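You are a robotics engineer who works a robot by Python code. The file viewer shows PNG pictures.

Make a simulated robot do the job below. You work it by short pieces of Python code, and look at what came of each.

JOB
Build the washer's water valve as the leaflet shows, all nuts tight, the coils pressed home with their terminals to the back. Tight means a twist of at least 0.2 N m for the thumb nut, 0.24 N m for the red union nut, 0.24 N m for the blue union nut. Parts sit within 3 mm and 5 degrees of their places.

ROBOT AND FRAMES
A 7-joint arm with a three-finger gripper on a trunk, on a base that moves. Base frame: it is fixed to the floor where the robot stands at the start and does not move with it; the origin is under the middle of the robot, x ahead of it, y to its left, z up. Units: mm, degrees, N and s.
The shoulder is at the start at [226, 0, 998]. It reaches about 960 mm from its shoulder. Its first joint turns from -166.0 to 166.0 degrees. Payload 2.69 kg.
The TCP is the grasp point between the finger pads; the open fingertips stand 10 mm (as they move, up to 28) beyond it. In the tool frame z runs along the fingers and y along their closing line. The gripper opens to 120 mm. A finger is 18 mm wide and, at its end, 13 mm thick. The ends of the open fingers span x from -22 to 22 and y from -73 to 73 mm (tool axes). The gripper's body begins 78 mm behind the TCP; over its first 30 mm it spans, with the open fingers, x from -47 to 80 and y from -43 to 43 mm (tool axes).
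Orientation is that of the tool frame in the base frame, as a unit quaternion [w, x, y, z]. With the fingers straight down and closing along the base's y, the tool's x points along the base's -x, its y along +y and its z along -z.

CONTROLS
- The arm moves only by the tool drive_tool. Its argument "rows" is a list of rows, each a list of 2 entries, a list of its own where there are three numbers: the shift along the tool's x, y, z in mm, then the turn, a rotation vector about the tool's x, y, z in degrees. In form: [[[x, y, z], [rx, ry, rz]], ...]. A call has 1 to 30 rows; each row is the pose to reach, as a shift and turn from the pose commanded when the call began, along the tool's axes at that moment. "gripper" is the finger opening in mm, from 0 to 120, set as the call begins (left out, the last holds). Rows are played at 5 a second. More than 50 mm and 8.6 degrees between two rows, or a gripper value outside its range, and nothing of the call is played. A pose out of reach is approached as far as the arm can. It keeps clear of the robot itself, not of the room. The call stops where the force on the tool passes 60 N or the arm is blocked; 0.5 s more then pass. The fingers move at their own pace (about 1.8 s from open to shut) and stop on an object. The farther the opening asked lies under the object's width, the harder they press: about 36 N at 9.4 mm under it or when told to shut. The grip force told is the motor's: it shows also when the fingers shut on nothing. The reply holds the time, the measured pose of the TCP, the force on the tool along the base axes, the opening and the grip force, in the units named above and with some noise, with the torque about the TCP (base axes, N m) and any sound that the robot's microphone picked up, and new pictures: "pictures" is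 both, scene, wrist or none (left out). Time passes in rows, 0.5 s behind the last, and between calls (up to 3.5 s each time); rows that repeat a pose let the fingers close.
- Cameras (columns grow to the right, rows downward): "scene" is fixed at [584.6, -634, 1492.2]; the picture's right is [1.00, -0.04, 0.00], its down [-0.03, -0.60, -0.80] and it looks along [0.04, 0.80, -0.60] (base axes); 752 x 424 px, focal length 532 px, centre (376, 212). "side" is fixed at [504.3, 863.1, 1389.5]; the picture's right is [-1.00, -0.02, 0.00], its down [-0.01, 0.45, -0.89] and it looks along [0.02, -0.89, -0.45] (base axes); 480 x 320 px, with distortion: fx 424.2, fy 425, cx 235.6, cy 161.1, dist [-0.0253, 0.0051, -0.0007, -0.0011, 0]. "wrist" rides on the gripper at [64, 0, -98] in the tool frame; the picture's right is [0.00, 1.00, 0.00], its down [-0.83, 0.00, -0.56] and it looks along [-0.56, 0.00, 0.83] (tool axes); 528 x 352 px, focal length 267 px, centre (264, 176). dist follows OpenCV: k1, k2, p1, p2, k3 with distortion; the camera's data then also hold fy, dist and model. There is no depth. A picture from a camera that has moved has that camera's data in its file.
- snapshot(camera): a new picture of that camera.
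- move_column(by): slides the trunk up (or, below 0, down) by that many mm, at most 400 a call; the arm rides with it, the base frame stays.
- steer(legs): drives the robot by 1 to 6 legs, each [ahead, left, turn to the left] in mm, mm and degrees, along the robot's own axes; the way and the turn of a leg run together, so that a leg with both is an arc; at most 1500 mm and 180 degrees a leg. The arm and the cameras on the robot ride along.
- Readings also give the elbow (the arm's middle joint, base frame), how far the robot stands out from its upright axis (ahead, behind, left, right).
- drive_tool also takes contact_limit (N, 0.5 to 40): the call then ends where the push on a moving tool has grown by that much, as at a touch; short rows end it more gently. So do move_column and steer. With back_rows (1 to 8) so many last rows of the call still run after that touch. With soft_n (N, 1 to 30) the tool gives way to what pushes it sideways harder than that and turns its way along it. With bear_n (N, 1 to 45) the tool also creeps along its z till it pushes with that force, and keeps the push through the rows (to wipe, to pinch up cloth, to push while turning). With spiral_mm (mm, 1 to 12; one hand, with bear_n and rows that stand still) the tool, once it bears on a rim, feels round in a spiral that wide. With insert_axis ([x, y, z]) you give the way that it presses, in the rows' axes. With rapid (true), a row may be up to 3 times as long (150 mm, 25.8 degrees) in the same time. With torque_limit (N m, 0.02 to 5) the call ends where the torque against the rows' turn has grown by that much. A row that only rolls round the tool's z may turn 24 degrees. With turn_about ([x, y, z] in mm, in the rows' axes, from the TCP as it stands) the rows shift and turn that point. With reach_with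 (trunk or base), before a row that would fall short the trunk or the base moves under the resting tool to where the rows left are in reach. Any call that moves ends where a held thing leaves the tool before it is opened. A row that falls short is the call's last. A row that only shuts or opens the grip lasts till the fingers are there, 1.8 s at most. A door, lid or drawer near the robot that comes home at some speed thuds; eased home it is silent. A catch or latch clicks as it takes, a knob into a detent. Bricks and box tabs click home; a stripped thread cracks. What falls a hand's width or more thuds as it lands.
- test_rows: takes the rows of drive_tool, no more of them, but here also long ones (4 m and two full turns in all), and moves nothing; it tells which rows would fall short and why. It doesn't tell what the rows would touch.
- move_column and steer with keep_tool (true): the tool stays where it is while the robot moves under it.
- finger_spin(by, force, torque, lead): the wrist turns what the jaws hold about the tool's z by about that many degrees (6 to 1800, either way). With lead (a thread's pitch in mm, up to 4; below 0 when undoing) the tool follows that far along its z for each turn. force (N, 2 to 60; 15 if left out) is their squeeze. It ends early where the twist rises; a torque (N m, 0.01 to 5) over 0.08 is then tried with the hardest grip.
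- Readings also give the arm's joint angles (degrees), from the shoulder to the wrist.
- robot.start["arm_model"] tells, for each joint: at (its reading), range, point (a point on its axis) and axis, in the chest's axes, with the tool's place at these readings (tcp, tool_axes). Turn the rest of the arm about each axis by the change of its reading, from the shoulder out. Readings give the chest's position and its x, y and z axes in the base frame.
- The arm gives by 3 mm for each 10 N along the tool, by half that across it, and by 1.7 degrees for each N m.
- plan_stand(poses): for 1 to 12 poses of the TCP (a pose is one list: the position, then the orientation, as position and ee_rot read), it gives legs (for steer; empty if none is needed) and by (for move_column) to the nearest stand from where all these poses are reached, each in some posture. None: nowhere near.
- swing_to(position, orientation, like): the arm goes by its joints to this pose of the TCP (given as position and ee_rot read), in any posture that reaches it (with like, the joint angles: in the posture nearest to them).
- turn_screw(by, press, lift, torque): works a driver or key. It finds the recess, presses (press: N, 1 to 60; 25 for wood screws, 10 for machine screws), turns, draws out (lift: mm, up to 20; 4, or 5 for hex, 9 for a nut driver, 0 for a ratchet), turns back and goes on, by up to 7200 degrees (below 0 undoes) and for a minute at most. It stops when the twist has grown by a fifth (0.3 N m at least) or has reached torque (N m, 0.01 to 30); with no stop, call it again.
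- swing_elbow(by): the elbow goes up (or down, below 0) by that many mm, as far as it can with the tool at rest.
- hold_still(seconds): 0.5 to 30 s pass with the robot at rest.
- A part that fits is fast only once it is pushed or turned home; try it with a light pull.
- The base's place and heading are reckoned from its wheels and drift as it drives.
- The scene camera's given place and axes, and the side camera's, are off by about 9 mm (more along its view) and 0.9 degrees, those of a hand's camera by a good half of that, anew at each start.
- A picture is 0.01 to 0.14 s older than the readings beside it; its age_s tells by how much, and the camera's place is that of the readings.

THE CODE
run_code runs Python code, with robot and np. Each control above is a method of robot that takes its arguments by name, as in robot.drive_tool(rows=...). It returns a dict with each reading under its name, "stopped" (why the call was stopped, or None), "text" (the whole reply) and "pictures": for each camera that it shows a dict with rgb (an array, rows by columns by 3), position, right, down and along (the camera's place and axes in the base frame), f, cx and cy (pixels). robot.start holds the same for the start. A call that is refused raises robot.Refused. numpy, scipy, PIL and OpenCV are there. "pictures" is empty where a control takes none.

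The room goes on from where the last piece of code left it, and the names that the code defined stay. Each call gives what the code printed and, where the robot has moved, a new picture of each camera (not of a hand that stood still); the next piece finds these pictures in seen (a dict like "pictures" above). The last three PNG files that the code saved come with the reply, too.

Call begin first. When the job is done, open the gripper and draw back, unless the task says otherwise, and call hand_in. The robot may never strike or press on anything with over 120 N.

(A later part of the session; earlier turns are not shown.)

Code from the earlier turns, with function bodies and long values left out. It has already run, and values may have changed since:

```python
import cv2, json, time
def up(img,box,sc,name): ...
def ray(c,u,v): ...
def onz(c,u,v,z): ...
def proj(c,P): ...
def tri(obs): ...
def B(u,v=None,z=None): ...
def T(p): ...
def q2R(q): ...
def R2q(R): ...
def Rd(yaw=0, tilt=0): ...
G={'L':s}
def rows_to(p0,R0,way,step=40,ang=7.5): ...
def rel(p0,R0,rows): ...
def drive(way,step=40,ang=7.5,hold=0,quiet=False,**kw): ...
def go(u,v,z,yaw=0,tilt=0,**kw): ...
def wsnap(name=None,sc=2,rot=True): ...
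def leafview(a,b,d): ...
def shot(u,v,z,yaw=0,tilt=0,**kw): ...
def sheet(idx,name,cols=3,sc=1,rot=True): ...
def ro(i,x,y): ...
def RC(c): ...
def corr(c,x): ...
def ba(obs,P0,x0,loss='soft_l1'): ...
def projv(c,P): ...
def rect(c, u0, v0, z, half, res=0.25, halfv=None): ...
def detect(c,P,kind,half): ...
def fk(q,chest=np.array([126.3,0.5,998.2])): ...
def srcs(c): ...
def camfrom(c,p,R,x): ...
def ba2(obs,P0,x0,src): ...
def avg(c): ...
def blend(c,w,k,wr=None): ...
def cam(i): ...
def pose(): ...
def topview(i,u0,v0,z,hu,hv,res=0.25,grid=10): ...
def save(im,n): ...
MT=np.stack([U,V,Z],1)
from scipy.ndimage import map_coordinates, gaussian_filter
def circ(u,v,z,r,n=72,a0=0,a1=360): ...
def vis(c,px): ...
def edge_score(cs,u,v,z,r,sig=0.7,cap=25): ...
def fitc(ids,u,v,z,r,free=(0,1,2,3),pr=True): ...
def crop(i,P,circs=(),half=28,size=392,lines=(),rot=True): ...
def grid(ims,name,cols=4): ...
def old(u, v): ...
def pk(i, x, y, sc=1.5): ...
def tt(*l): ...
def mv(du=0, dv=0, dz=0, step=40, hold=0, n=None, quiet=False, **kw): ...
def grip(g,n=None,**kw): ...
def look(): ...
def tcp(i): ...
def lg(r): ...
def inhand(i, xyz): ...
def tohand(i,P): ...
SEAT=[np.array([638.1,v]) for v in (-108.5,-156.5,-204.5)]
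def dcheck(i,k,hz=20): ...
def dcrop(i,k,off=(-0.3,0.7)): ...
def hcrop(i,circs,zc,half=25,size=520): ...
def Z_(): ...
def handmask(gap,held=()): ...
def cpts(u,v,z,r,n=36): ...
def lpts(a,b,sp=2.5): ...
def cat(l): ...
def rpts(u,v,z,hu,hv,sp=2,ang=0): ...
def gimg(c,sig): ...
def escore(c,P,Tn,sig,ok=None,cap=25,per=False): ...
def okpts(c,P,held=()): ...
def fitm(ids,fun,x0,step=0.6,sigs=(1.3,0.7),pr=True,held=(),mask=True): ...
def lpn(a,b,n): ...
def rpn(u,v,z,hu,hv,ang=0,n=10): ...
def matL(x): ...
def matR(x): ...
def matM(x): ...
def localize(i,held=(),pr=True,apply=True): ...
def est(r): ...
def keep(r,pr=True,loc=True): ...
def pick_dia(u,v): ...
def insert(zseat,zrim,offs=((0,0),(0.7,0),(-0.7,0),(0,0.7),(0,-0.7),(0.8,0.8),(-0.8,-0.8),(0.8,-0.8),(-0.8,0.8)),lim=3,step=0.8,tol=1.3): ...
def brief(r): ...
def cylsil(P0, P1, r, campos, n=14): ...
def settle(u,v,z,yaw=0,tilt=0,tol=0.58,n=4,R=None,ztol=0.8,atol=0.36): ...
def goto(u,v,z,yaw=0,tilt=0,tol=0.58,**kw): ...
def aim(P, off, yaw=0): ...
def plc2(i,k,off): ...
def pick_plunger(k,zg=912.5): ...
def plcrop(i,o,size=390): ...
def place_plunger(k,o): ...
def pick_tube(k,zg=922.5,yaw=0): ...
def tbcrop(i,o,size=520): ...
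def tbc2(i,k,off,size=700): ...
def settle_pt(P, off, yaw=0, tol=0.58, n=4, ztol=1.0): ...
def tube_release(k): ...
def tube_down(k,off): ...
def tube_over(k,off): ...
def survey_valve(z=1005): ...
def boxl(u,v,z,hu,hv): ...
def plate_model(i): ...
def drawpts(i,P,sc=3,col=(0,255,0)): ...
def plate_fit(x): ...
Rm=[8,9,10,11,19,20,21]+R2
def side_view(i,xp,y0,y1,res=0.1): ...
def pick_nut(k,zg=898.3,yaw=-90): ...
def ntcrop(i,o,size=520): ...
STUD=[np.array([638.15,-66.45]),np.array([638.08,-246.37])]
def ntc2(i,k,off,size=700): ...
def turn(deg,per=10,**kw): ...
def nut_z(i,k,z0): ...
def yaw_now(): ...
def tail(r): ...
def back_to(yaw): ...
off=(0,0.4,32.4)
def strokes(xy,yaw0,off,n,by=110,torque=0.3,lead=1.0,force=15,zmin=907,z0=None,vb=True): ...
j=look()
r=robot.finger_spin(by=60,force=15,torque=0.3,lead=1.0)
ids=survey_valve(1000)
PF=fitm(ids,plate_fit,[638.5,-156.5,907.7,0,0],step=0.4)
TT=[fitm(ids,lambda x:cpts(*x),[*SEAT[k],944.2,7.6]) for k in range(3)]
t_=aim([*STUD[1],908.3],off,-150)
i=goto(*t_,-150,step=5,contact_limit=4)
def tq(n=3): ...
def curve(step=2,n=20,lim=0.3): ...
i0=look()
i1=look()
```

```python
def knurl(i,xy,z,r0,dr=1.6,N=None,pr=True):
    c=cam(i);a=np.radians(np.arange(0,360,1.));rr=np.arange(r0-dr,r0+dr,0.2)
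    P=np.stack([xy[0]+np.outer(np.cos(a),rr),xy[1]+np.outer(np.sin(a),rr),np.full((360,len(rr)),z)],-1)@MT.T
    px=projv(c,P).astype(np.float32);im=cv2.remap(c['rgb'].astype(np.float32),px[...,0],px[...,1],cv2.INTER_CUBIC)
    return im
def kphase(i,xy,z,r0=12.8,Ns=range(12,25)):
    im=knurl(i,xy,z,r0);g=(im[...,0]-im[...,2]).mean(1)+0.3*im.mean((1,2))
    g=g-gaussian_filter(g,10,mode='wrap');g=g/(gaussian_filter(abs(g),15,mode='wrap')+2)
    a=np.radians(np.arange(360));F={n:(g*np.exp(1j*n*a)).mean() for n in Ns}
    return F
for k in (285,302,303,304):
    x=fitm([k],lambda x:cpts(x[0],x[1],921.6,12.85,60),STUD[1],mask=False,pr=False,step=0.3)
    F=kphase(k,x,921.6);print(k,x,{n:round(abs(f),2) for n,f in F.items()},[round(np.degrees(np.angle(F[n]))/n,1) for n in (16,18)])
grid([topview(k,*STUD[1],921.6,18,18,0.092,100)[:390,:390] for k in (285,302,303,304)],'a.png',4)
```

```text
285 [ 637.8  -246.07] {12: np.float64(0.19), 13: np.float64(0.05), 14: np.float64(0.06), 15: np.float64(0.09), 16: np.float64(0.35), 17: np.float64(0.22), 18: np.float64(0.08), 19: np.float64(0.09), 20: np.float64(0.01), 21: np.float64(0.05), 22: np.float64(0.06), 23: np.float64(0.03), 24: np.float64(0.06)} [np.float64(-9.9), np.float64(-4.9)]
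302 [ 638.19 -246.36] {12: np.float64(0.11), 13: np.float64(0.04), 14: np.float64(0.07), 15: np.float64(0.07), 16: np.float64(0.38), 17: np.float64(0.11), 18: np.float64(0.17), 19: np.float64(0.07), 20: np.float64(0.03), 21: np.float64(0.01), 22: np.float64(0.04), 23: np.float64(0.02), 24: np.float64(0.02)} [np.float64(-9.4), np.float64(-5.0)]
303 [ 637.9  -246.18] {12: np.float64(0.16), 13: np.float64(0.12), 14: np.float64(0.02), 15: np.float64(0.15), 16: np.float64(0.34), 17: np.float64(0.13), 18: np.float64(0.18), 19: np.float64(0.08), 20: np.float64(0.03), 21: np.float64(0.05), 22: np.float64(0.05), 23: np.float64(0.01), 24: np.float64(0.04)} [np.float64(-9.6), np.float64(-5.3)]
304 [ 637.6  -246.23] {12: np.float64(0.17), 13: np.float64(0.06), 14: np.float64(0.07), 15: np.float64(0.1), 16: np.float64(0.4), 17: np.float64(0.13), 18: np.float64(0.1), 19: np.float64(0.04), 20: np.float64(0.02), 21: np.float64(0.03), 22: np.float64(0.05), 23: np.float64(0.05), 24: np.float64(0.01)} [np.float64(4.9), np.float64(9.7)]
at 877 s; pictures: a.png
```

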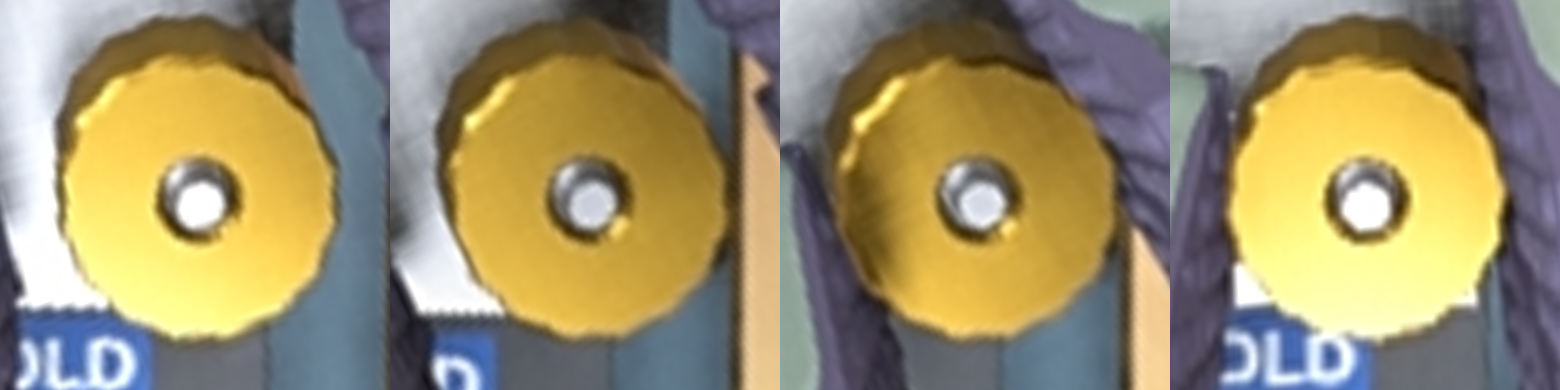

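```python
KNOWN=('clock','position','ee_rot','contact_force','mean force','moment','finger_gap','grip_force','joint angles','elbow','joints allow','trunk travel','robot x','stands out','chest position','chest axes','stopped in row','fingers rolled','strokes')
if not hasattr(robot,'_raw'):
    class W:
        def __init__(s,r): s._raw=r;s.Refused=r.Refused;s.start=r.start
        def __getattr__(s,n):
            f=getattr(s._raw,n)
            if not callable(f): return f
            def g(**kw):
                r=f(**kw)
                if n not in('snapshot','test_rows','plan_stand'):
                    for l in r['text'].split('\n'):
                        if not l.startswith(KNOWN): print('   [%s] %s'%(n,l))
                return r
            return g
    robot=W(robot)
def nutphase(k,xy,z=921.4):
    x=fitm([k],lambda x:cpts(x[0],x[1],z,12.85,60),xy,mask=False,pr=False,step=0.3)
    F=kphase(k,x,z);return round(np.degrees(np.angle(F[16]))/16,1),round(abs(F[16]),2)
print('left nut',[(k,nutphase(k,STUD[0],920.6)) for k in (247,249,250,252,253,290,291,292,293,294,295,296)])
grip(36,3)
i=settle_pt([*STUD[1],908.3],off);print(nutphase(i,STUD[1]))
r=turn(-14,14);i=settle_pt([*STUD[1],908.3],off);print(nutphase(i,STUD[1]))
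grip(0,4)
i0=look();print(nutphase(i0,STUD[1]))
r=turn(20,1,torque_limit=0.24,turn_about=[0,0.4,25],pictures='wrist');i1=keep(r);print(r['stopped'],nutphase(i1,STUD[1]))
grid([topview(k,*STUD[1],921.6,18,18,0.092,100)[:390,:390] for k in (i,i0,i1)],'a.png',3)
```

```text
left nut [(247, (np.float64(-9.0), np.float64(0.37))), (249, (np.float64(-9.2), np.float64(0.36))), (250, (np.float64(-7.3), np.float64(0.31))), (252, (np.float64(-3.3), np.float64(0.3))), (253, (np.float64(-7.1), np.float64(0.39))), (290, (np.float64(-6.8), np.float64(0.29))), (291, (np.float64(-7.5), np.float64(0.34))), (292, (np.float64(0.0), np.float64(0.0))), (293, (np.float64(-10.5), np.float64(0.06))), (294, (np.float64(-8.7), np.float64(0.09))), (295, (np.float64(-5.9), np.float64(0.24))), (296, (np.float64(10.0), np.float64(0.09)))]
t878 uvz [ 637.33 -245.63  940.27] yaw -173.9 z(0.004 0.000) F [-0.3  0.6 -0.3] M [ 0.01 -0.02 -0.02] gap 36.1 0.0 j7 24.3 
#305 t878 uvz [ 637.58 -245.49  940.49] yaw -173.9 z(0.004 0.000) F [-0.  -0.1 -0.8] M [ 0.01 -0.    0.01] gap 36.1 0.0 j7 24.3 
  held point at [ 637.76 -245.88  908.09]
(np.float64(4.6), np.float64(0.38))
#306 t879 uvz [ 637.52 -246.    940.61] yaw -160.2 z(0.005 0.001) F [-0.3 -0.3  0.8] M [ 0.01 -0.    0.02] gap 36.1 0.1 j7 11.3 
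  held point at [ 637.83 -246.34  908.21]
(np.float64(5.2), np.float64(0.36))
t881 uvz [ 637.62 -246.29  940.59] yaw -160.3 z(0.006 -0.000) F [ 0.6 -0.7  0.7] M [ 0.03 -0.    0.04] gap 25.1 35.6 j7 11.3 
#307 t881 uvz [ 637.5  -246.14  940.68] yaw -160.2 z(0.006 0.000) F [ 1.1 -2.4  0.1] M [0.1  0.   0.01] gap 25.1 35.4 j7 11.3 
(np.float64(5.3), np.float64(0.41))
#308 t884 uvz [ 638.05 -245.91  940.46] yaw -167.8 z(0.003 0.001) F [-1.1 -0.4  0.3] M [ 0.   -0.02 -0.1 ] gap 24.8 35.3 j7 18.4 STOP:stopped in row 9: the torque grew by the amount asked; the commanded pose is now the measured one
stopped in row 9: the torque grew by the amount asked; the commanded pose is now the measured one (np.float64(2.6), np.float64(0.46))
at 885 s; pictures: scene, wrist, side, a.png
```

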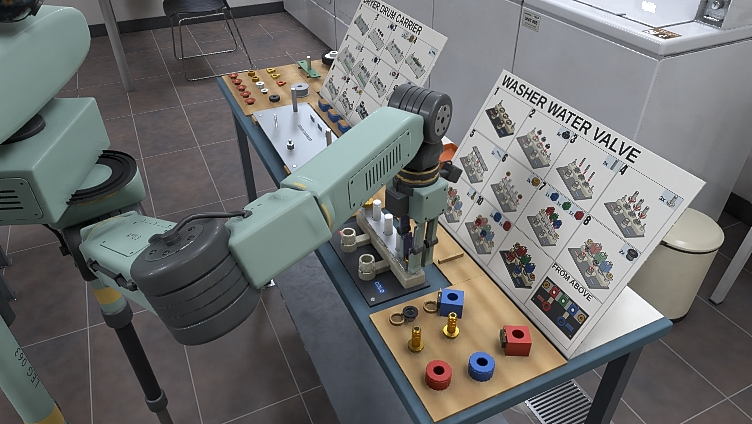

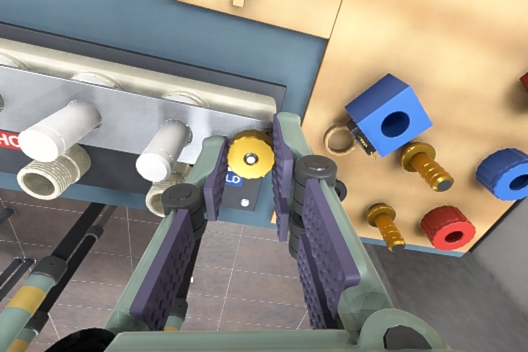

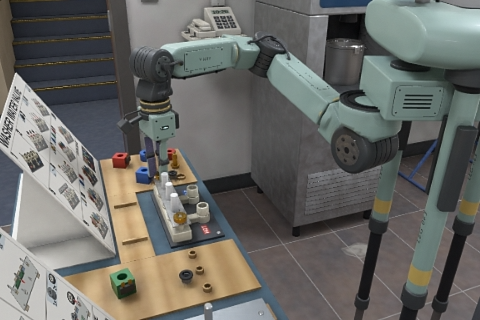

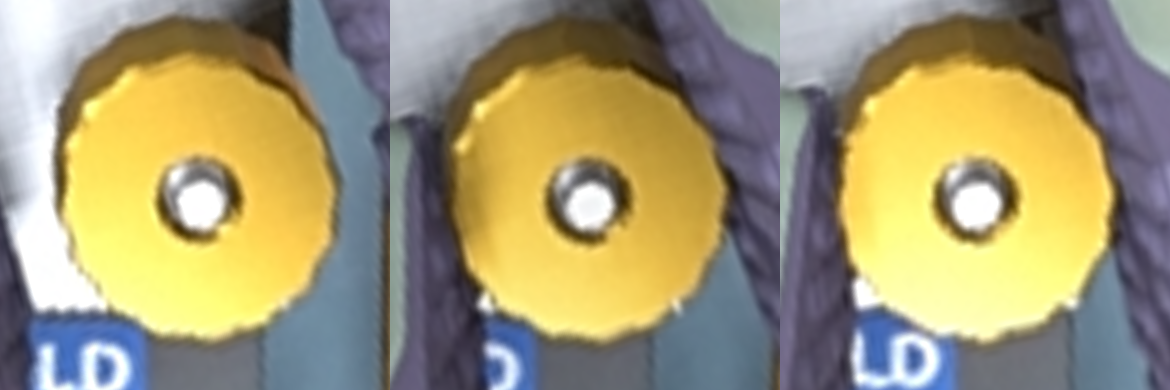

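```python
grip(38,3)
for k in range(3):
    back_to(-150);i=settle_pt([*STUD[1],908.3],off);print('phase',nutphase(i,STUD[1]))
    r=robot.finger_spin(by=40,force=36,torque=0.3,lead=1.0);G['L']=r;brief(r);print(tail(r))
i=look();print('phase',nutphase(i,STUD[1]))
```

```text
t886 uvz [ 637.82 -246.09  940.07] yaw -167.2 z(0.002 0.001) F [-0.5 -0.7 -0.2] M [-0.04 -0.    0.03] gap 38.2 0.0 j7 17.8 
#309 t886 uvz [ 637.81 -246.19  940.61] yaw -149.9 z(0.003 0.003) F [-0.2 -0.8  0.2] M [-0.02  0.01  0.  ] gap 38.2 0.1 j7 1.3 
  held point at [ 638.1  -246.45  908.21]
phase (np.float64(4.0), np.float64(0.41))
t899 uvz [ 638.15 -245.83  940.11] yaw -172.7 z(0.005 0.000) F [-0.  -0.1  1. ] M [ 0.01  0.02 -0.01] gap 37.5 0.0 j7 23.1 STOP:the twist at the wrist rose to the torque asked for
fingers rolled: 17.0 | strokes: 2 | stopped: the twist at the wrist rose to the torque asked for
#310 t900 uvz [ 637.83 -246.4   940.36] yaw -149.8 z(0.005 0.002) F [0.  0.  0.2] M [0.   0.03 0.02] gap 37.5 0.0 j7 1.2 
  held point at [ 638.18 -246.7   907.96]
phase (np.float64(2.4), np.float64(0.37))
t912 uvz [ 637.77 -246.06  939.61] yaw -176.2 z(0.003 -0.003) F [-0.1 -0.4  0.5] M [ 0.01 -0.   -0.02] gap 37.5 0.1 j7 26.4 STOP:the twist at the wrist rose to the torque asked for
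fingers rolled: 11.0 | strokes: 2 | stopped: the twist at the wrist rose to the torque asked for
#312 t913 uvz [ 638.13 -246.35  940.52] yaw -150.0 z(0.005 0.001) F [0.4 0.  0.3] M [ 0.01  0.02 -0.01] gap 37.5 0.1 j7 1.4 
  held point at [ 638.49 -246.68  908.12]
phase (np.float64(-0.6), np.float64(0.41))
t920 uvz [ 638.05 -245.58  939.68] yaw 170.1 z(0.003 -0.002) F [-0.8 -0.   0.5] M [-0.01  0.    0.01] gap 37.8 0.2 j7 38.8 
fingers rolled: 40.0 | strokes: 1
#313 t920 uvz [ 638.29 -246.02  939.98] yaw 170.1 z(0.003 -0.002) F [ 0.4 -0.6 -0.2] M [-0.04  0.01 -0.01] gap 37.8 0.0 j7 38.8 
phase (np.float64(10.0), np.float64(0.42))
at 920 s; pictures: scene, wrist, side
```

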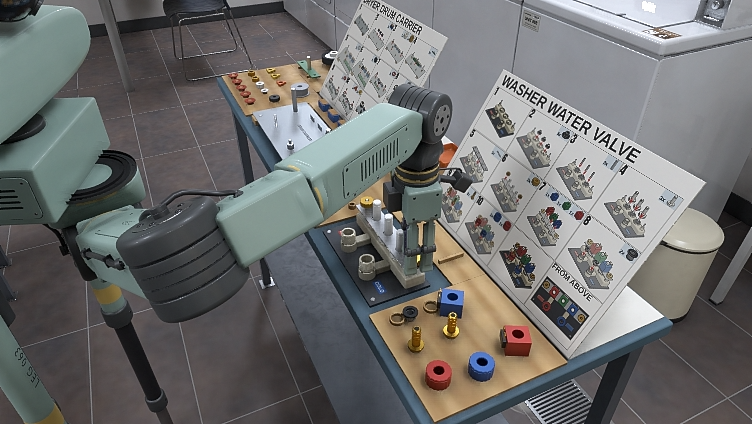

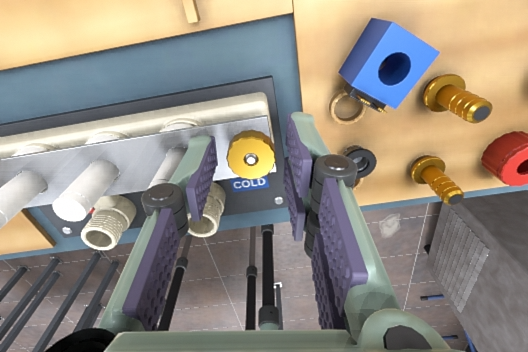

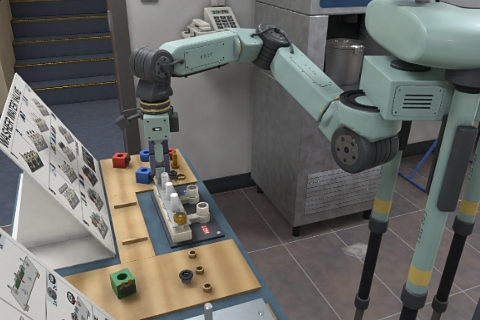

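```python
back_to(-145);i=settle_pt([*STUD[1],908.3],off)
grip(0,4);i=look();y0=yaw_now();print('phase',nutphase(i,STUD[1]))
ids=[i]
for k in range(12):
    r=turn(4,4,turn_about=[0,0.4,25],pictures='wrist');i=keep(r,False);ids.append(i)
    print('hand %.1f'%(((y0-yaw_now()+180)%360)-180),'nut phase',nutphase(i,STUD[1]),'M',r['moment'][2],'F',T(r['contact_force']).round(1),'gap',r['finger_gap'],r['grip_force'])
grid([topview(k,*STUD[1],921.6,18,18,0.092,100)[:390,:390] for k in ids[:12]],'a.png',4)
```

```text
#318 t924 uvz [ 637.96 -245.43  940.2 ] yaw -145.0 z(0.002 -0.006) F [-0.3  0.1 -0.7] M [0.01 0.03 0.01] gap 37.4 0.1 j7 -2.6 
  held point at [ 638.26 -245.95  907.8 ]
t926 uvz [ 637.89 -244.97  940.36] yaw -144.9 z(0.002 -0.007) F [ 1.  -0.9  0.7] M [-0.01 -0.02  0.06] gap 25.3 36.0 j7 -2.7 
#319 t926 uvz [ 638.19 -245.57  940.14] yaw -144.9 z(0.003 -0.007) F [ 0.7 -0.2 -0.4] M [-0.06 -0.02  0.09] gap 25.3 35.6 j7 -2.7 
phase (np.float64(9.7), np.float64(0.2))
hand 3.6 nut phase (np.float64(9.7), np.float64(0.26)) M 0.22 F [ 2.1 -3.2 -0.1] gap 25.3 35.6
hand 8.1 nut phase (np.float64(8.6), np.float64(0.31)) M 0.13 F [ 2.3 -0.4 -3.2] gap 25.3 35.9
hand 11.8 nut phase (np.float64(8.0), np.float64(0.41)) M 0.12 F [ 3.  -1.8 -0.4] gap 24.8 36.1
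hand 15.4 nut phase (np.float64(7.5), np.float64(0.4)) M 0.23 F [ 2.4 -2.   0. ] gap 24.8 36.3
hand 19.5 nut phase (np.float64(4.4), np.float64(0.39)) M 0.31 F [ 3.9 -1.9 -0.4] gap 24.8 35.5
hand 23.6 nut phase (np.float64(0.6), np.float64(0.47)) M 0.36 F [-0.1 -1.   0.6] gap 24.8 36.4
hand 27.6 nut phase (np.float64(-3.0), np.float64(0.35)) M 0.31 F [ 2.1 -0.8 -0.3] gap 24.8 36.0
hand 31.7 nut phase (np.float64(-6.6), np.float64(0.4)) M 0.33 F [ 2.9 -0.4 -0.3] gap 24.8 35.6
hand 35.4 nut phase (np.float64(-7.9), np.float64(0.35)) M 0.33 F [ 3.3 -1.  -0.7] gap 25.2 35.7
hand 40.0 nut phase (np.float64(-10.9), np.float64(0.34)) M 0.07 F [ 1.8 -1.9 -0.4] gap 25.2 36.2
hand 44.0 nut phase (np.float64(-10.6), np.float64(0.36)) M 0.2 F [ 1.8 -0.7 -0.5] gap 24.8 35.9
hand 47.6 nut phase (np.float64(-10.3), np.float64(0.4)) M 0.22 F [ 2.4 -1.8 -1.8] gap 24.8 35.9
at 933 s; pictures: scene, wrist, side, a.png
```

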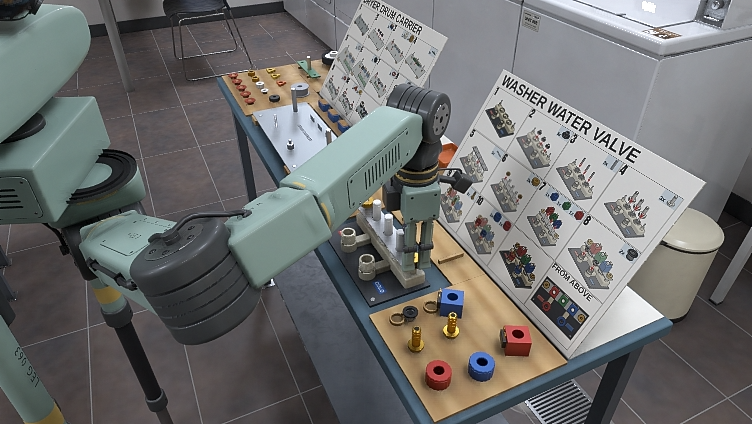

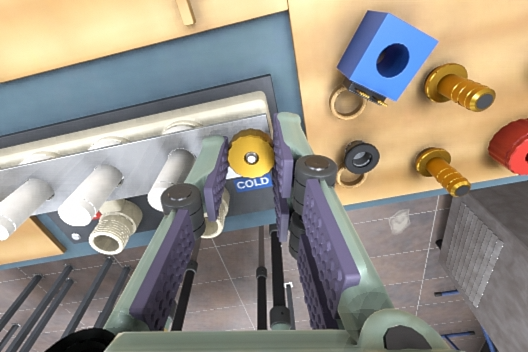

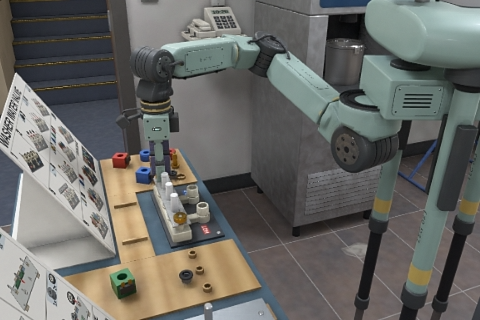

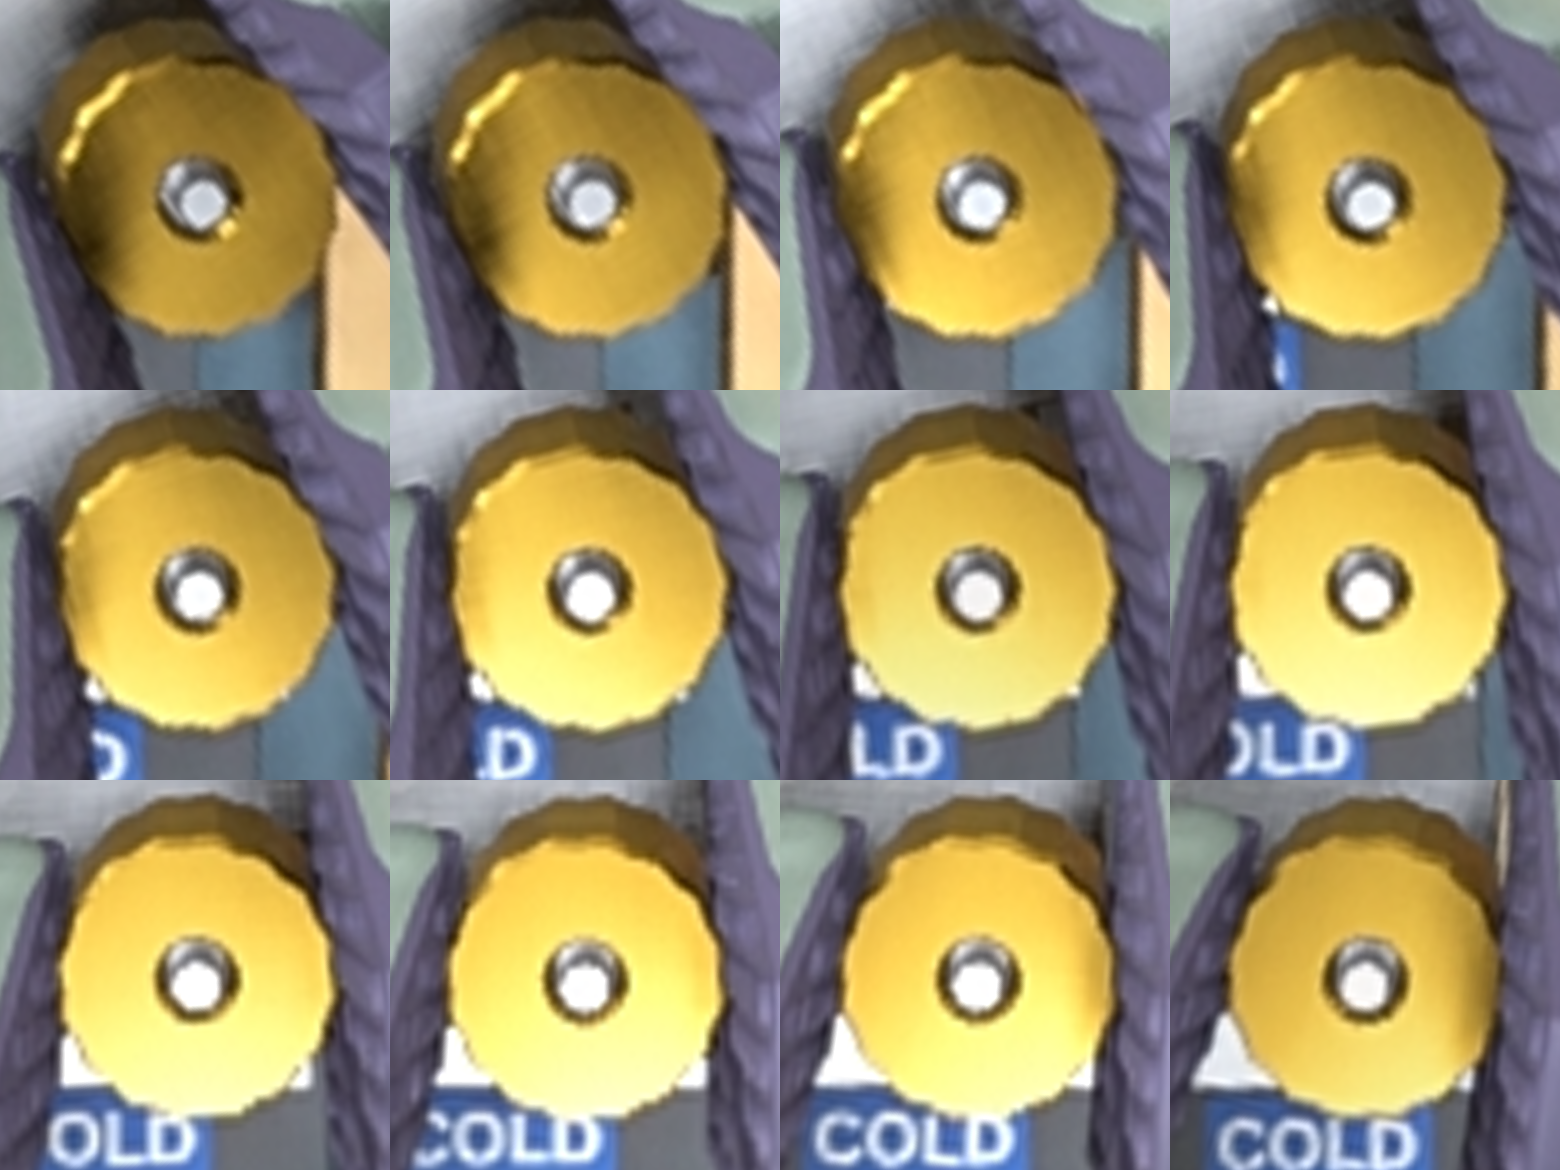

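```python
grip(38,3)
mv(dz=60,step=12,quiet=True)
go(638,-150,1000,-80,quiet=True)
t_=aim([*STUD[0],907.5],off,10)
go(t_[0],t_[1],1000,10,quiet=True)
goto(t_[0],t_[1],965,10)
goto(*t_,10,step=5,contact_limit=4)
def track(xy,z,n=14,step=4,lim=0.31,ph=None,ta=(0,0.4,25),need=2):
    ph=ph or (lambda i:nutphase(i,xy,z))
    grip(0,4);i=look();y0=yaw_now();print('phase',ph(i));hits=0
    for k in range(n):
        r=turn(step,step,turn_about=list(ta),pictures='wrist');i=keep(r,False)
        print('hand %.1f'%(((y0-yaw_now()+180)%360)-180),'nut phase %.1f (%.2f)'%ph(i),'M',r['moment'][2],'F',T(r['contact_force']).round(1),'gap',r['finger_gap'],r['grip_force'])
        hits+=r['moment'][2]>=lim
        if hits>=need: break
track(STUD[0],920.5,20)
```

```text
t935 uvz [ 637.65 -244.85  941.66] yaw 167.0 z(0.005 -0.003) F [0.2 0.  0.3] M [ 0.01 -0.    0.  ] gap 37.8 0.1 j7 43.9 
#333 t944 uvz [638.58 -67.16 964.89] yaw 9.7 z(-0.001 0.001) F [ 0.  -0.5  0.6] M [-0.02  0.01  0.01] gap 37.8 0.0 j7 -130.7 
#337 t946 uvz [638.16 -66.72 939.68] yaw 10.2 z(-0.002 0.001) F [ 0.6 -0.2 -1.1] M [-0.04  0.01 -0.02] gap 37.8 0.0 j7 -130.6 
t948 uvz [637.72 -66.67 939.66] yaw 10.2 z(0.007 -0.003) F [-0.3 -2.8  1.5] M [ 0.12  0.03 -0.07] gap 24.9 36.3 j7 -130.4 
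#338 t949 uvz [637.99 -66.95 939.57] yaw 10.2 z(0.007 -0.003) F [ 0.3 -2.4 -0.2] M [-0.01  0.04 -0.1 ] gap 24.9 36.1 j7 -130.4 
phase (np.float64(-6.3), np.float64(0.32))
hand 3.5 nut phase -7.6 (0.32) M 0.16 F [-1.  -0.   0.7] gap 24.9 35.4
hand 7.6 nut phase -8.1 (0.28) M 0.28 F [-1.  -1.8  3.2] gap 25.2 35.3
hand 11.7 nut phase -7.4 (0.25) M 0.24 F [0.1 0.8 0.5] gap 25.2 35.2
hand 15.1 nut phase -7.1 (0.36) M 0.29 F [-0.6 -0.3  0.8] gap 25.2 35.8
hand 19.3 nut phase -7.2 (0.38) M 0.28 F [-1.9  1.   0.5] gap 24.6 36.1
hand 23.5 nut phase -7.2 (0.42) M 0.36 F [-2.6  1.3  0. ] gap 25.1 35.6
hand 28.0 nut phase -7.4 (0.42) M 0.07 F [-2.5  1.9 -0.2] gap 25.1 35.5
hand 31.5 nut phase -7.1 (0.39) M 0.22 F [-0.4  0.5  0.5] gap 24.7 35.8
hand 35.9 nut phase -6.8 (0.35) M 0.24 F [-0.4 -0.1 -0.4] gap 25.2 35.7
hand 39.4 nut phase -7.3 (0.43) M 0.29 F [-0.5  0.9  0.4] gap 25.2 35.8
hand 43.7 nut phase -7.4 (0.29) M 0.26 F [-0.9  0.   0.1] gap 25.2 36.1
hand 47.9 nut phase -5.5 (0.21) M 0.25 F [ 0.9 -0.8  0.5] gap 25.0 35.5
hand 51.4 nut phase -2.7 (0.13) M 0.34 F [ 0.4 -0.8  0.7] gap 25.0 35.6
at 956 s; pictures: scene, wrist, side
```

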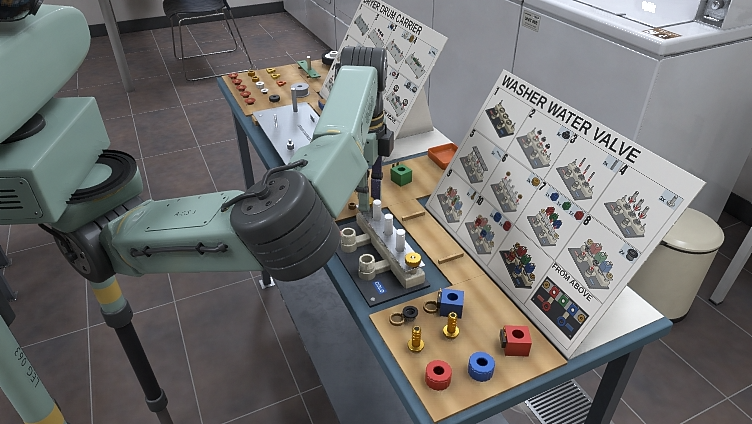

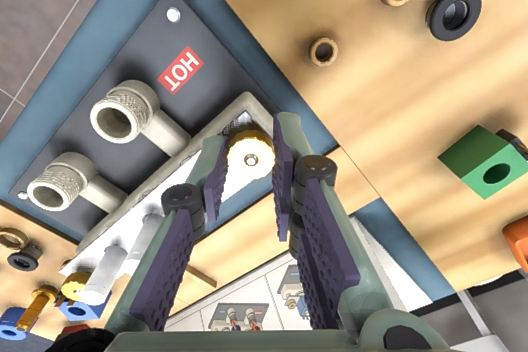

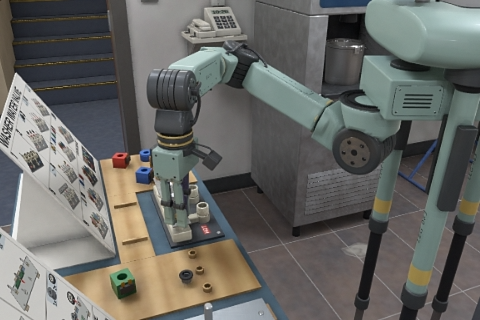

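```python
grip(36,3)
mv(dz=60,step=12,quiet=True)
grip(90,6)
G2=[shot(720,35,975,0),shot(760,60,975,-80),shot(740,20,975,-20)]
def coilm(x,hu=None,hv=None):
    # u,v,z,ang(terminal direction),half depth,half width
    hu=x[4] if hu is None else hu;hv=x[5] if hv is None else hv
    return cat([rpn(x[0],x[1],x[2],hu,hv,x[3],12),cpts(x[0],x[1],x[2],8.3,36)])
b0=tt(pk(202,468,271),pk(203,1165-792,379),pk(205,1146-792,917-528),pk(207,1301-792,1461-1056))
r0=tt(pk(202,522,160),pk(203,1241-792,208),pk(204,325,815-528),pk(206,251,1516-1056))
g0=tt(pk(25,50,338),pk(27,394,692-528),pk(4,839-528,446-352,1))
CO={}
CO['blue']=fitm(Rm,coilm,[*b0,145,17,16]);CO['red']=fitm(Rm,coilm,[*r0,152,17,16]);CO['green']=fitm([3,4,5,14,25,26,27,156,163]+G2,coilm,[*g0,103,17,16])
def coilbox(x,z=None,dh=0):
    c_,s_=np.cos(np.radians(x[3])),np.sin(np.radians(x[3]));z=x[2] if z is None else z
    return [(x[0]+c_*a-s_*b,x[1]+s_*a+c_*b,z) for a,b in((x[4],x[5]),(x[4],-x[5]),(-x[4],-x[5]),(-x[4],x[5]),(x[4],x[5]))]
ims=[]
for n,il in(('blue',(195,203,205,207)),('red',(202,203,204,206)),('green',(25,*G2))):
    x=CO[n];ims+=[crop(i,x[:3]-[0,0,12],[(*x[:3],8.3)],34,392,[coilbox(x),coilbox(x,865.7)]) for i in il]
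grid(ims,'a.png',4)
```

```text
t957 uvz [636.85 -66.23 939.7 ] yaw -41.8 z(0.000 -0.002) F [ 0.2 -0.1 -0.6] M [0.01 0.04 0.01] gap 36.2 0.0 j7 -81.1 
t960 uvz [637.14 -66.5  998.61] yaw -41.8 z(-0.001 -0.002) F [ 0.6  0.2 -0.1] M [0.04 0.01 0.  ] gap 89.7 0.1 j7 -82.8 
#352 t962 uvz [720.05  34.58 975.77] yaw -0.1 z(0.004 -0.000) F [-0.3 -0.2 -0.2] M [0.03 0.01 0.03] gap 89.7 0.0 j7 -121.5 
#353 t965 uvz [760.23  60.32 974.34] yaw -80.2 z(-0.006 -0.001) F [-0.3 -0.2 -1.1] M [ 0.03 -0.01  0.  ] gap 89.7 0.1 j7 -47.8 
#354 t967 uvz [740.75  19.62 975.52] yaw -19.9 z(0.010 0.001) F [0.7 0.7 0.3] M [0.02 0.   0.01] gap 89.7 0.0 j7 -105.9 
[ 665.24 -328.99  894.78] [0.24, 0.64, 0.68, 0.49]
[ 709.9  -433.46  894.69] [0.12, 0.41, 0.45, 0.06]
[766.19  39.07 895.42] [0.2, 0.28, 0.28]
fit [ 664.2  -328.72  895.66  144.56   16.9    15.9 ] score 1.37 pts 950
fit [ 709.59 -433.08  895.45  151.85   16.9    15.83] score 1.36 pts 881
fit [765.82  39.52 895.64 103.05  16.94  15.88] score 1.27 pts 889
at 967 s; pictures: scene, wrist, side, a.png
```

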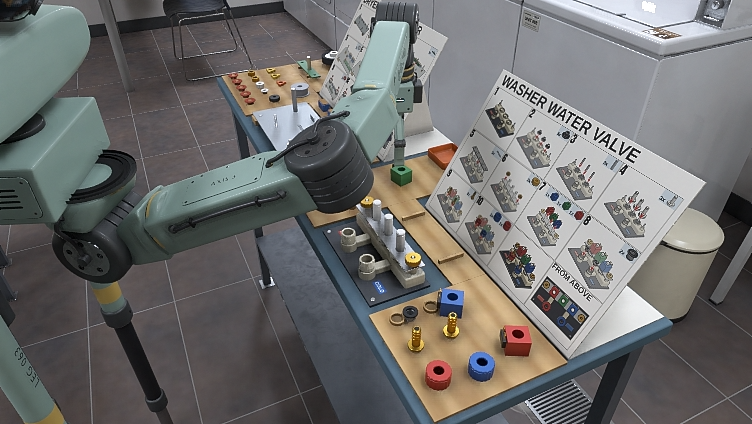

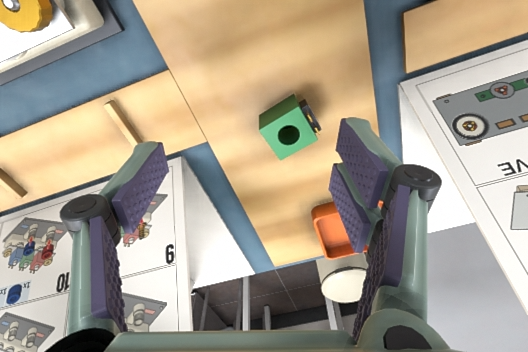

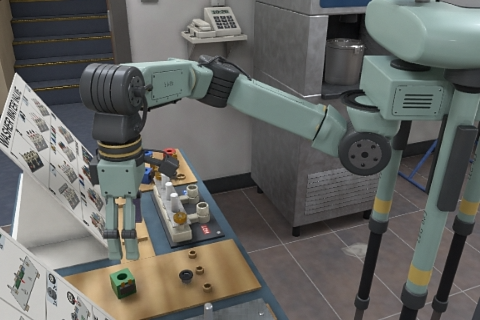

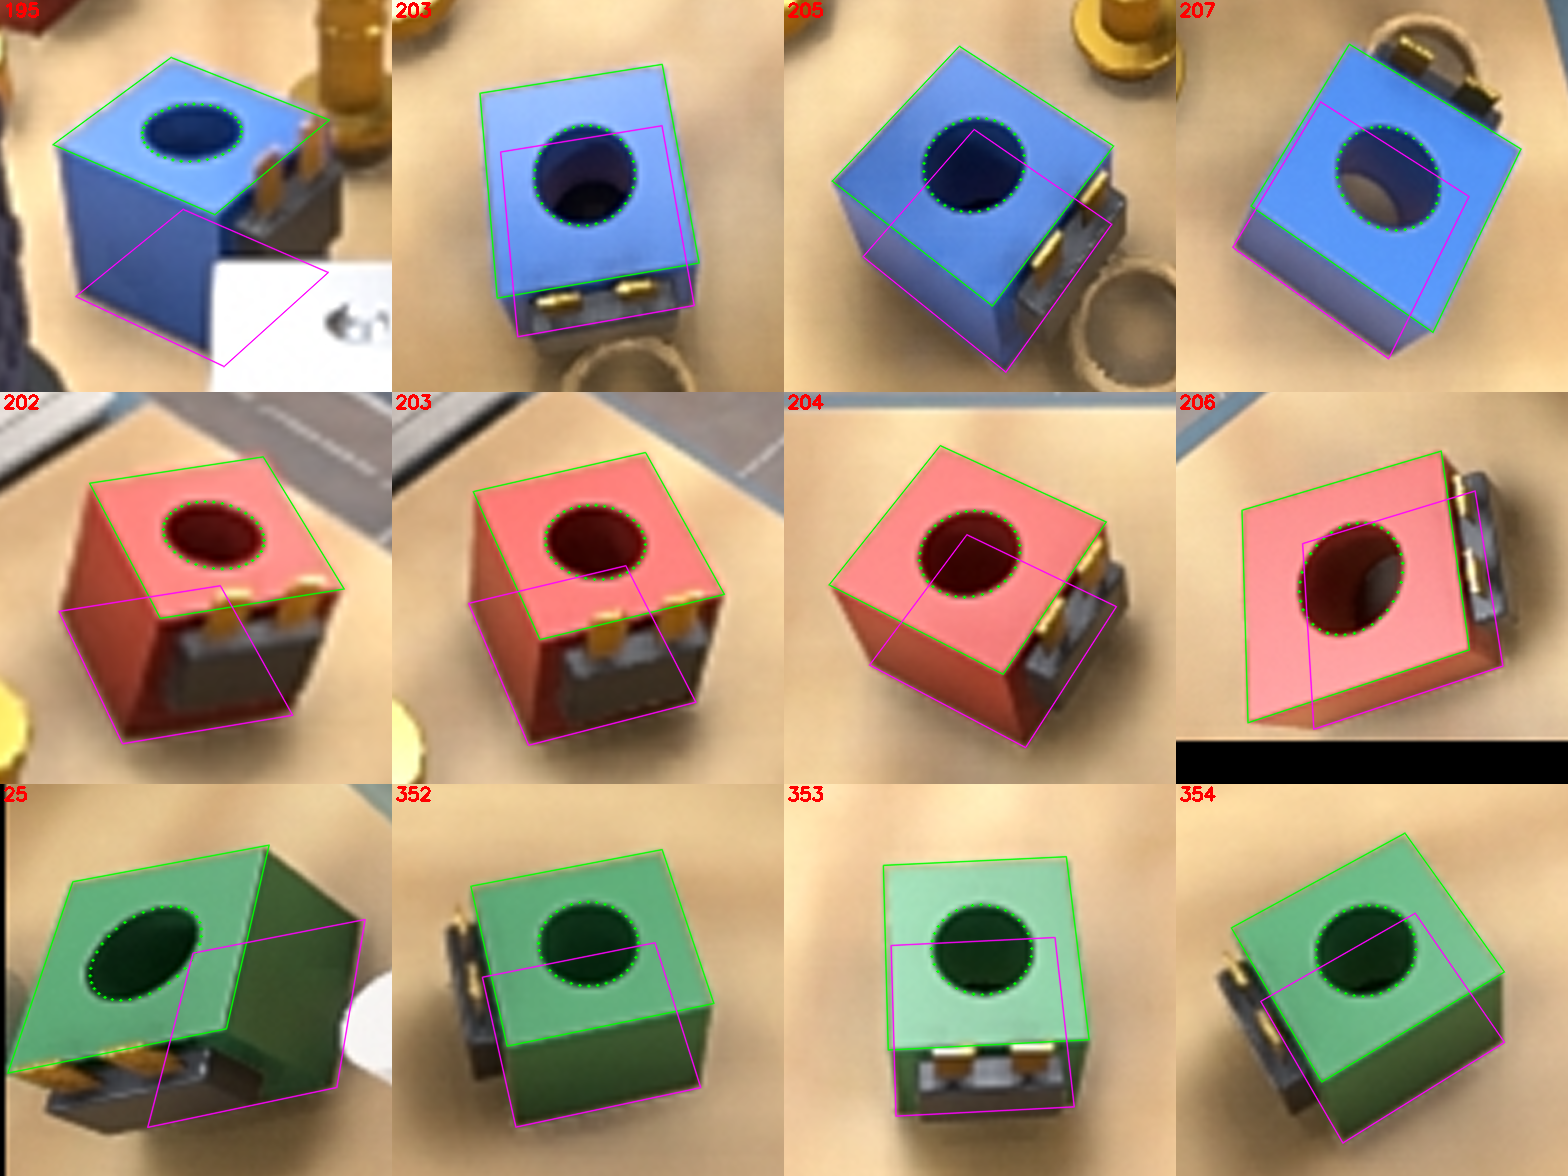

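```python
def yaw_of(R):
    x=MT.T@R[:,0];return np.degrees(np.arctan2(-x[1],-x[0]))
def coil_inhand(i,x0):
    c=cam(i)
    def f(x):
        P,Tn=coilm([0,0,0,x[3]],16.9,15.9);P=P+x[:3]
        return (P@c['Rt'].T+c['p'])@MT,Tn@c['Rt'].T@MT
    return f
def pick_coil(n,zg=911.1):
    x=CO[n];yaw=x[3]-180;u,v=x[:2]
    go(min(u,700),v,1000,yaw,quiet=True,gripper=44,hold=6)
    go(u,v,975,yaw,quiet=True)
    i=goto(u,v,940,yaw)
    a=fitm([i],lambda y:coilm([y[0],y[1],895.6,y[2]],16.9,15.9),[u,v,x[3]])
    if np.hypot(a[0]-u,a[1]-v)>1.8 or abs(a[2]-x[3])>2: raise RuntimeError('not there')
    i=goto(u,v,zg,yaw,step=6,contact_limit=4)
    r=grip(25,4,pictures='wrist');i0=keep(r)
    assert r['grip_force']>3
    zb=tohand(i0,[u,v,865.7])[2]
    G['held']=((0,0,zb-32,zb,25),)
    r=mv(dz=16,step=4,hold=1,pictures='wrist',contact_limit=8);i1=keep(r,False)
    h=fitm([i1],lambda y:coil_inhand(i1,0)([y[0],y[1],zb-29.9,y[2]]),[*tohand(i0,[u,v,895.6])[:2],0],mask=False,step=0.3)
    print('bottom in hand',tohand(i0,[u,v,865.7]),'fit x,y,turn',h)
    return i,i0,i1,(h[0],h[1],zb),h[2]
def clcrop(i,o,a=0,size=520):
    c=cam(i);P=coil_inhand(i,0)([o[0],o[1],o[2]-29.9,a])[0]
    return crop(i,inhand(i,[0,0,25]),[],32,size,[np.vstack([P[:48],P[:1]]),np.vstack([P[48:],P[48:49]])])
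go(700,-100,1010,-25,quiet=True)
go(690,-300,1010,-28,quiet=True)
i,i0,i1,off,ca=pick_coil('red')
grid([clcrop(k,off,ca) for k in (i,i0,i1)],'a.png',3)
```

```text
#359 t976 uvz [ 709.56 -433.31  940.37] yaw -28.3 z(0.004 0.000) F [ 0.3 -0.6  0.4] M [ 0.01 -0.    0.01] gap 43.8 0.1 j7 -151.5 
fit [ 709.45 -432.73  151.89] score 1.14 pts 84
#364 t980 uvz [ 708.81 -433.28  911.24] yaw -28.3 z(0.005 -0.000) F [-0.6 -0.6 -0.6] M [-0.01 -0.02  0.  ] gap 43.8 0.0 j7 -150.5 
t981 uvz [ 709.27 -433.36  911.17] yaw -28.4 z(-0.004 -0.003) F [ 0.   0.  -0.4] M [-0.01 -0.02 -0.01] gap 32.1 21.4 j7 -150.5 
#365 t981 uvz [ 708.64 -433.6   911.02] yaw -28.4 z(-0.004 -0.003) F [ 0.   0.  -0.4] M [-0.01 -0.02 -0.01] gap 32.1 21.4 j7 -150.5 
t982 uvz [ 709.4  -433.81  926.82] yaw -28.4 z(-0.002 -0.003) F [ 0.   0.1 -1. ] M [0.04 0.   0.03] gap 32.1 21.3 j7 -151.0 
fit [-0.15 -0.04  0.62] score 0.98 pts 84
bottom in hand [-0.68  1.09 45.31] fit x,y,turn [-0.15 -0.04  0.62]
at 983 s; pictures: scene, wrist, side, a.png
```

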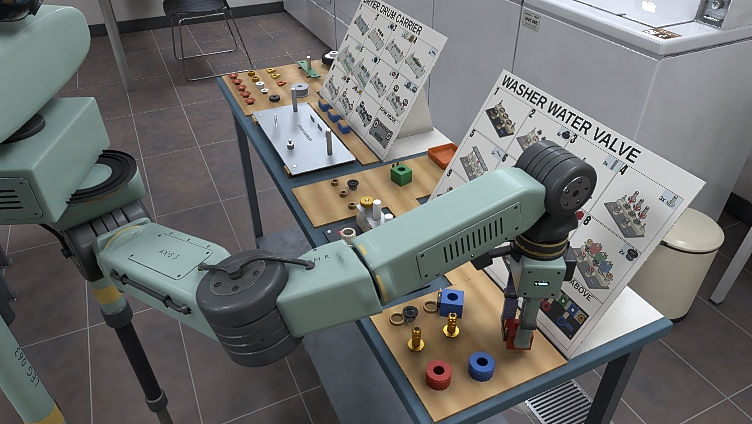

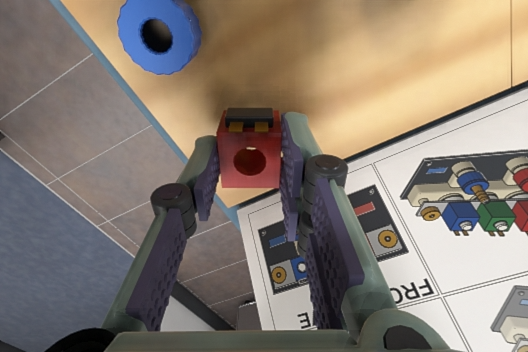

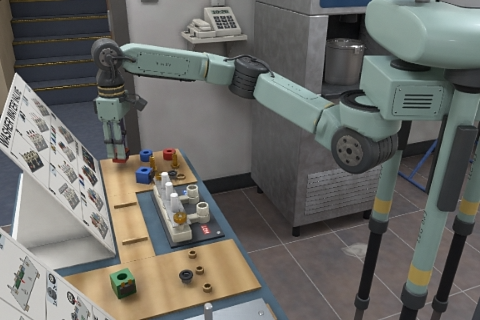

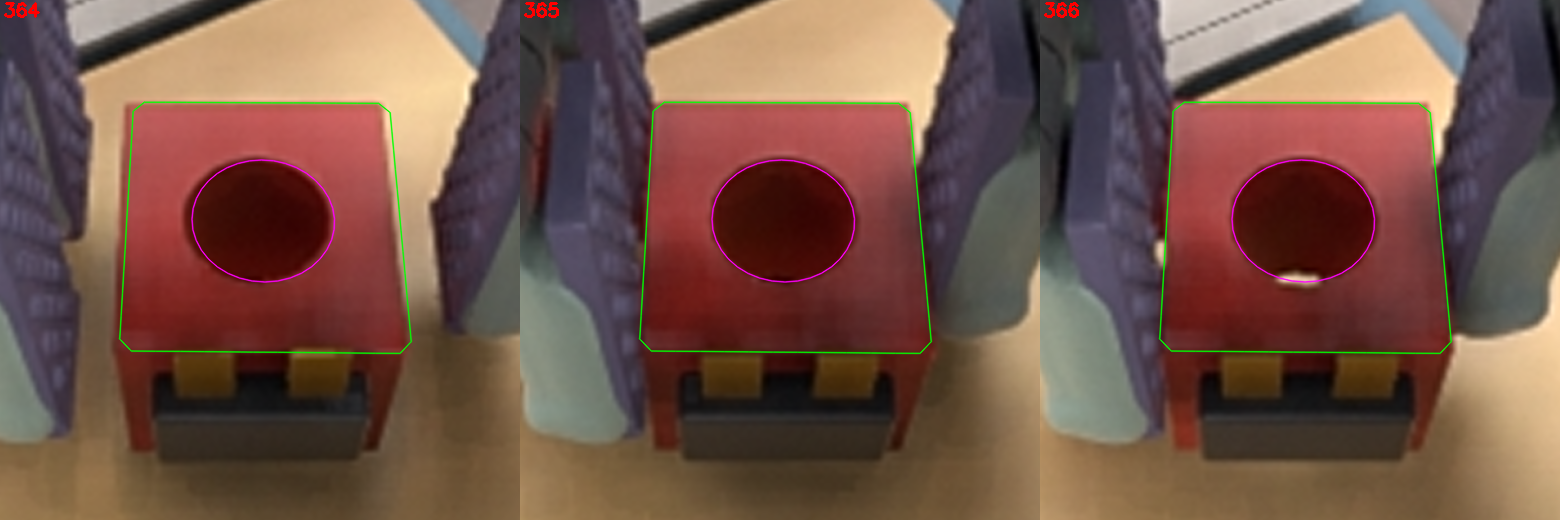

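```python
mv(-10,0,85,quiet=True)
go(660,-330,1012,-100,quiet=True)
ids=[shot(670,-215,1012,-180),shot(595,-156,1012,-180),shot(638,-150,1012,-100)]
TT=[fitm(ids,lambda x:cpts(x[0],x[1],944.2,7.6),TT[k][:2],held=G['held']) for k in range(3)]
def coil_over(k,off,ca,yaw0=-180):
    yaw=yaw0+ca
    t_=aim([*TT[k][:2],949],off,yaw)
    go(t_[0],t_[1],1012,yaw,quiet=True)
    i=goto(*t_,yaw,step=6);print(inhand(i,off),TT[k])
    r=mv(dz=-12,n=16,contact_limit=3,pictures='wrist',quiet=True);j=keep(r);print(inhand(j,off))
    return i,j
i,j=coil_over(0,off,ca)
grid([clcrop(k,off,ca) for k in (i,j)],'a.png',2)
```

```text
#367 t989 uvz [ 669.74 -215.5  1010.06] yaw 180.0 z(-0.002 -0.002) F [ 0.2 -0.5 -0.6] M [-0.01  0.04  0.01] gap 32.1 21.3 j7 31.1 
#368 t990 uvz [ 595.69 -157.49 1011.58] yaw -180.0 z(-0.000 0.004) F [ 0.8  1.1 -0.6] M [-0.01  0.   -0.01] gap 32.1 20.8 j7 45.0 
#369 t992 uvz [ 637.65 -148.74 1012.35] yaw -100.1 z(-0.004 -0.004) F [ 0.9  0.1 -0.9] M [-0.03 -0.01 -0.01] gap 32.1 20.9 j7 -32.9 
fit [ 638.39 -109.55] score 1.17 pts 108
fit [ 638.39 -156.71] score 0.81 pts 50
fit [ 634.51 -202.25] score 0.51 pts 36
#370 t996 uvz [ 638.29 -109.58  995.02] yaw -179.6 z(0.001 0.000) F [ 0.2 -0.1 -1.2] M [-0.01  0.03  0.  ] gap 32.1 21.2 j7 48.2 
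[ 638.16 -109.54  949.71] [ 638.39 -109.55]
#371 t1000 uvz [ 638.66 -110.06  982.95] yaw -179.6 z(0.002 0.001) F [-0.8  0.2 -1.6] M [ 0.02 -0.02 -0.03] gap 32.1 21.4 j7 48.5 
[ 638.57 -110.    937.63]
at 1000 s; pictures: scene, wrist, side, a.png
```

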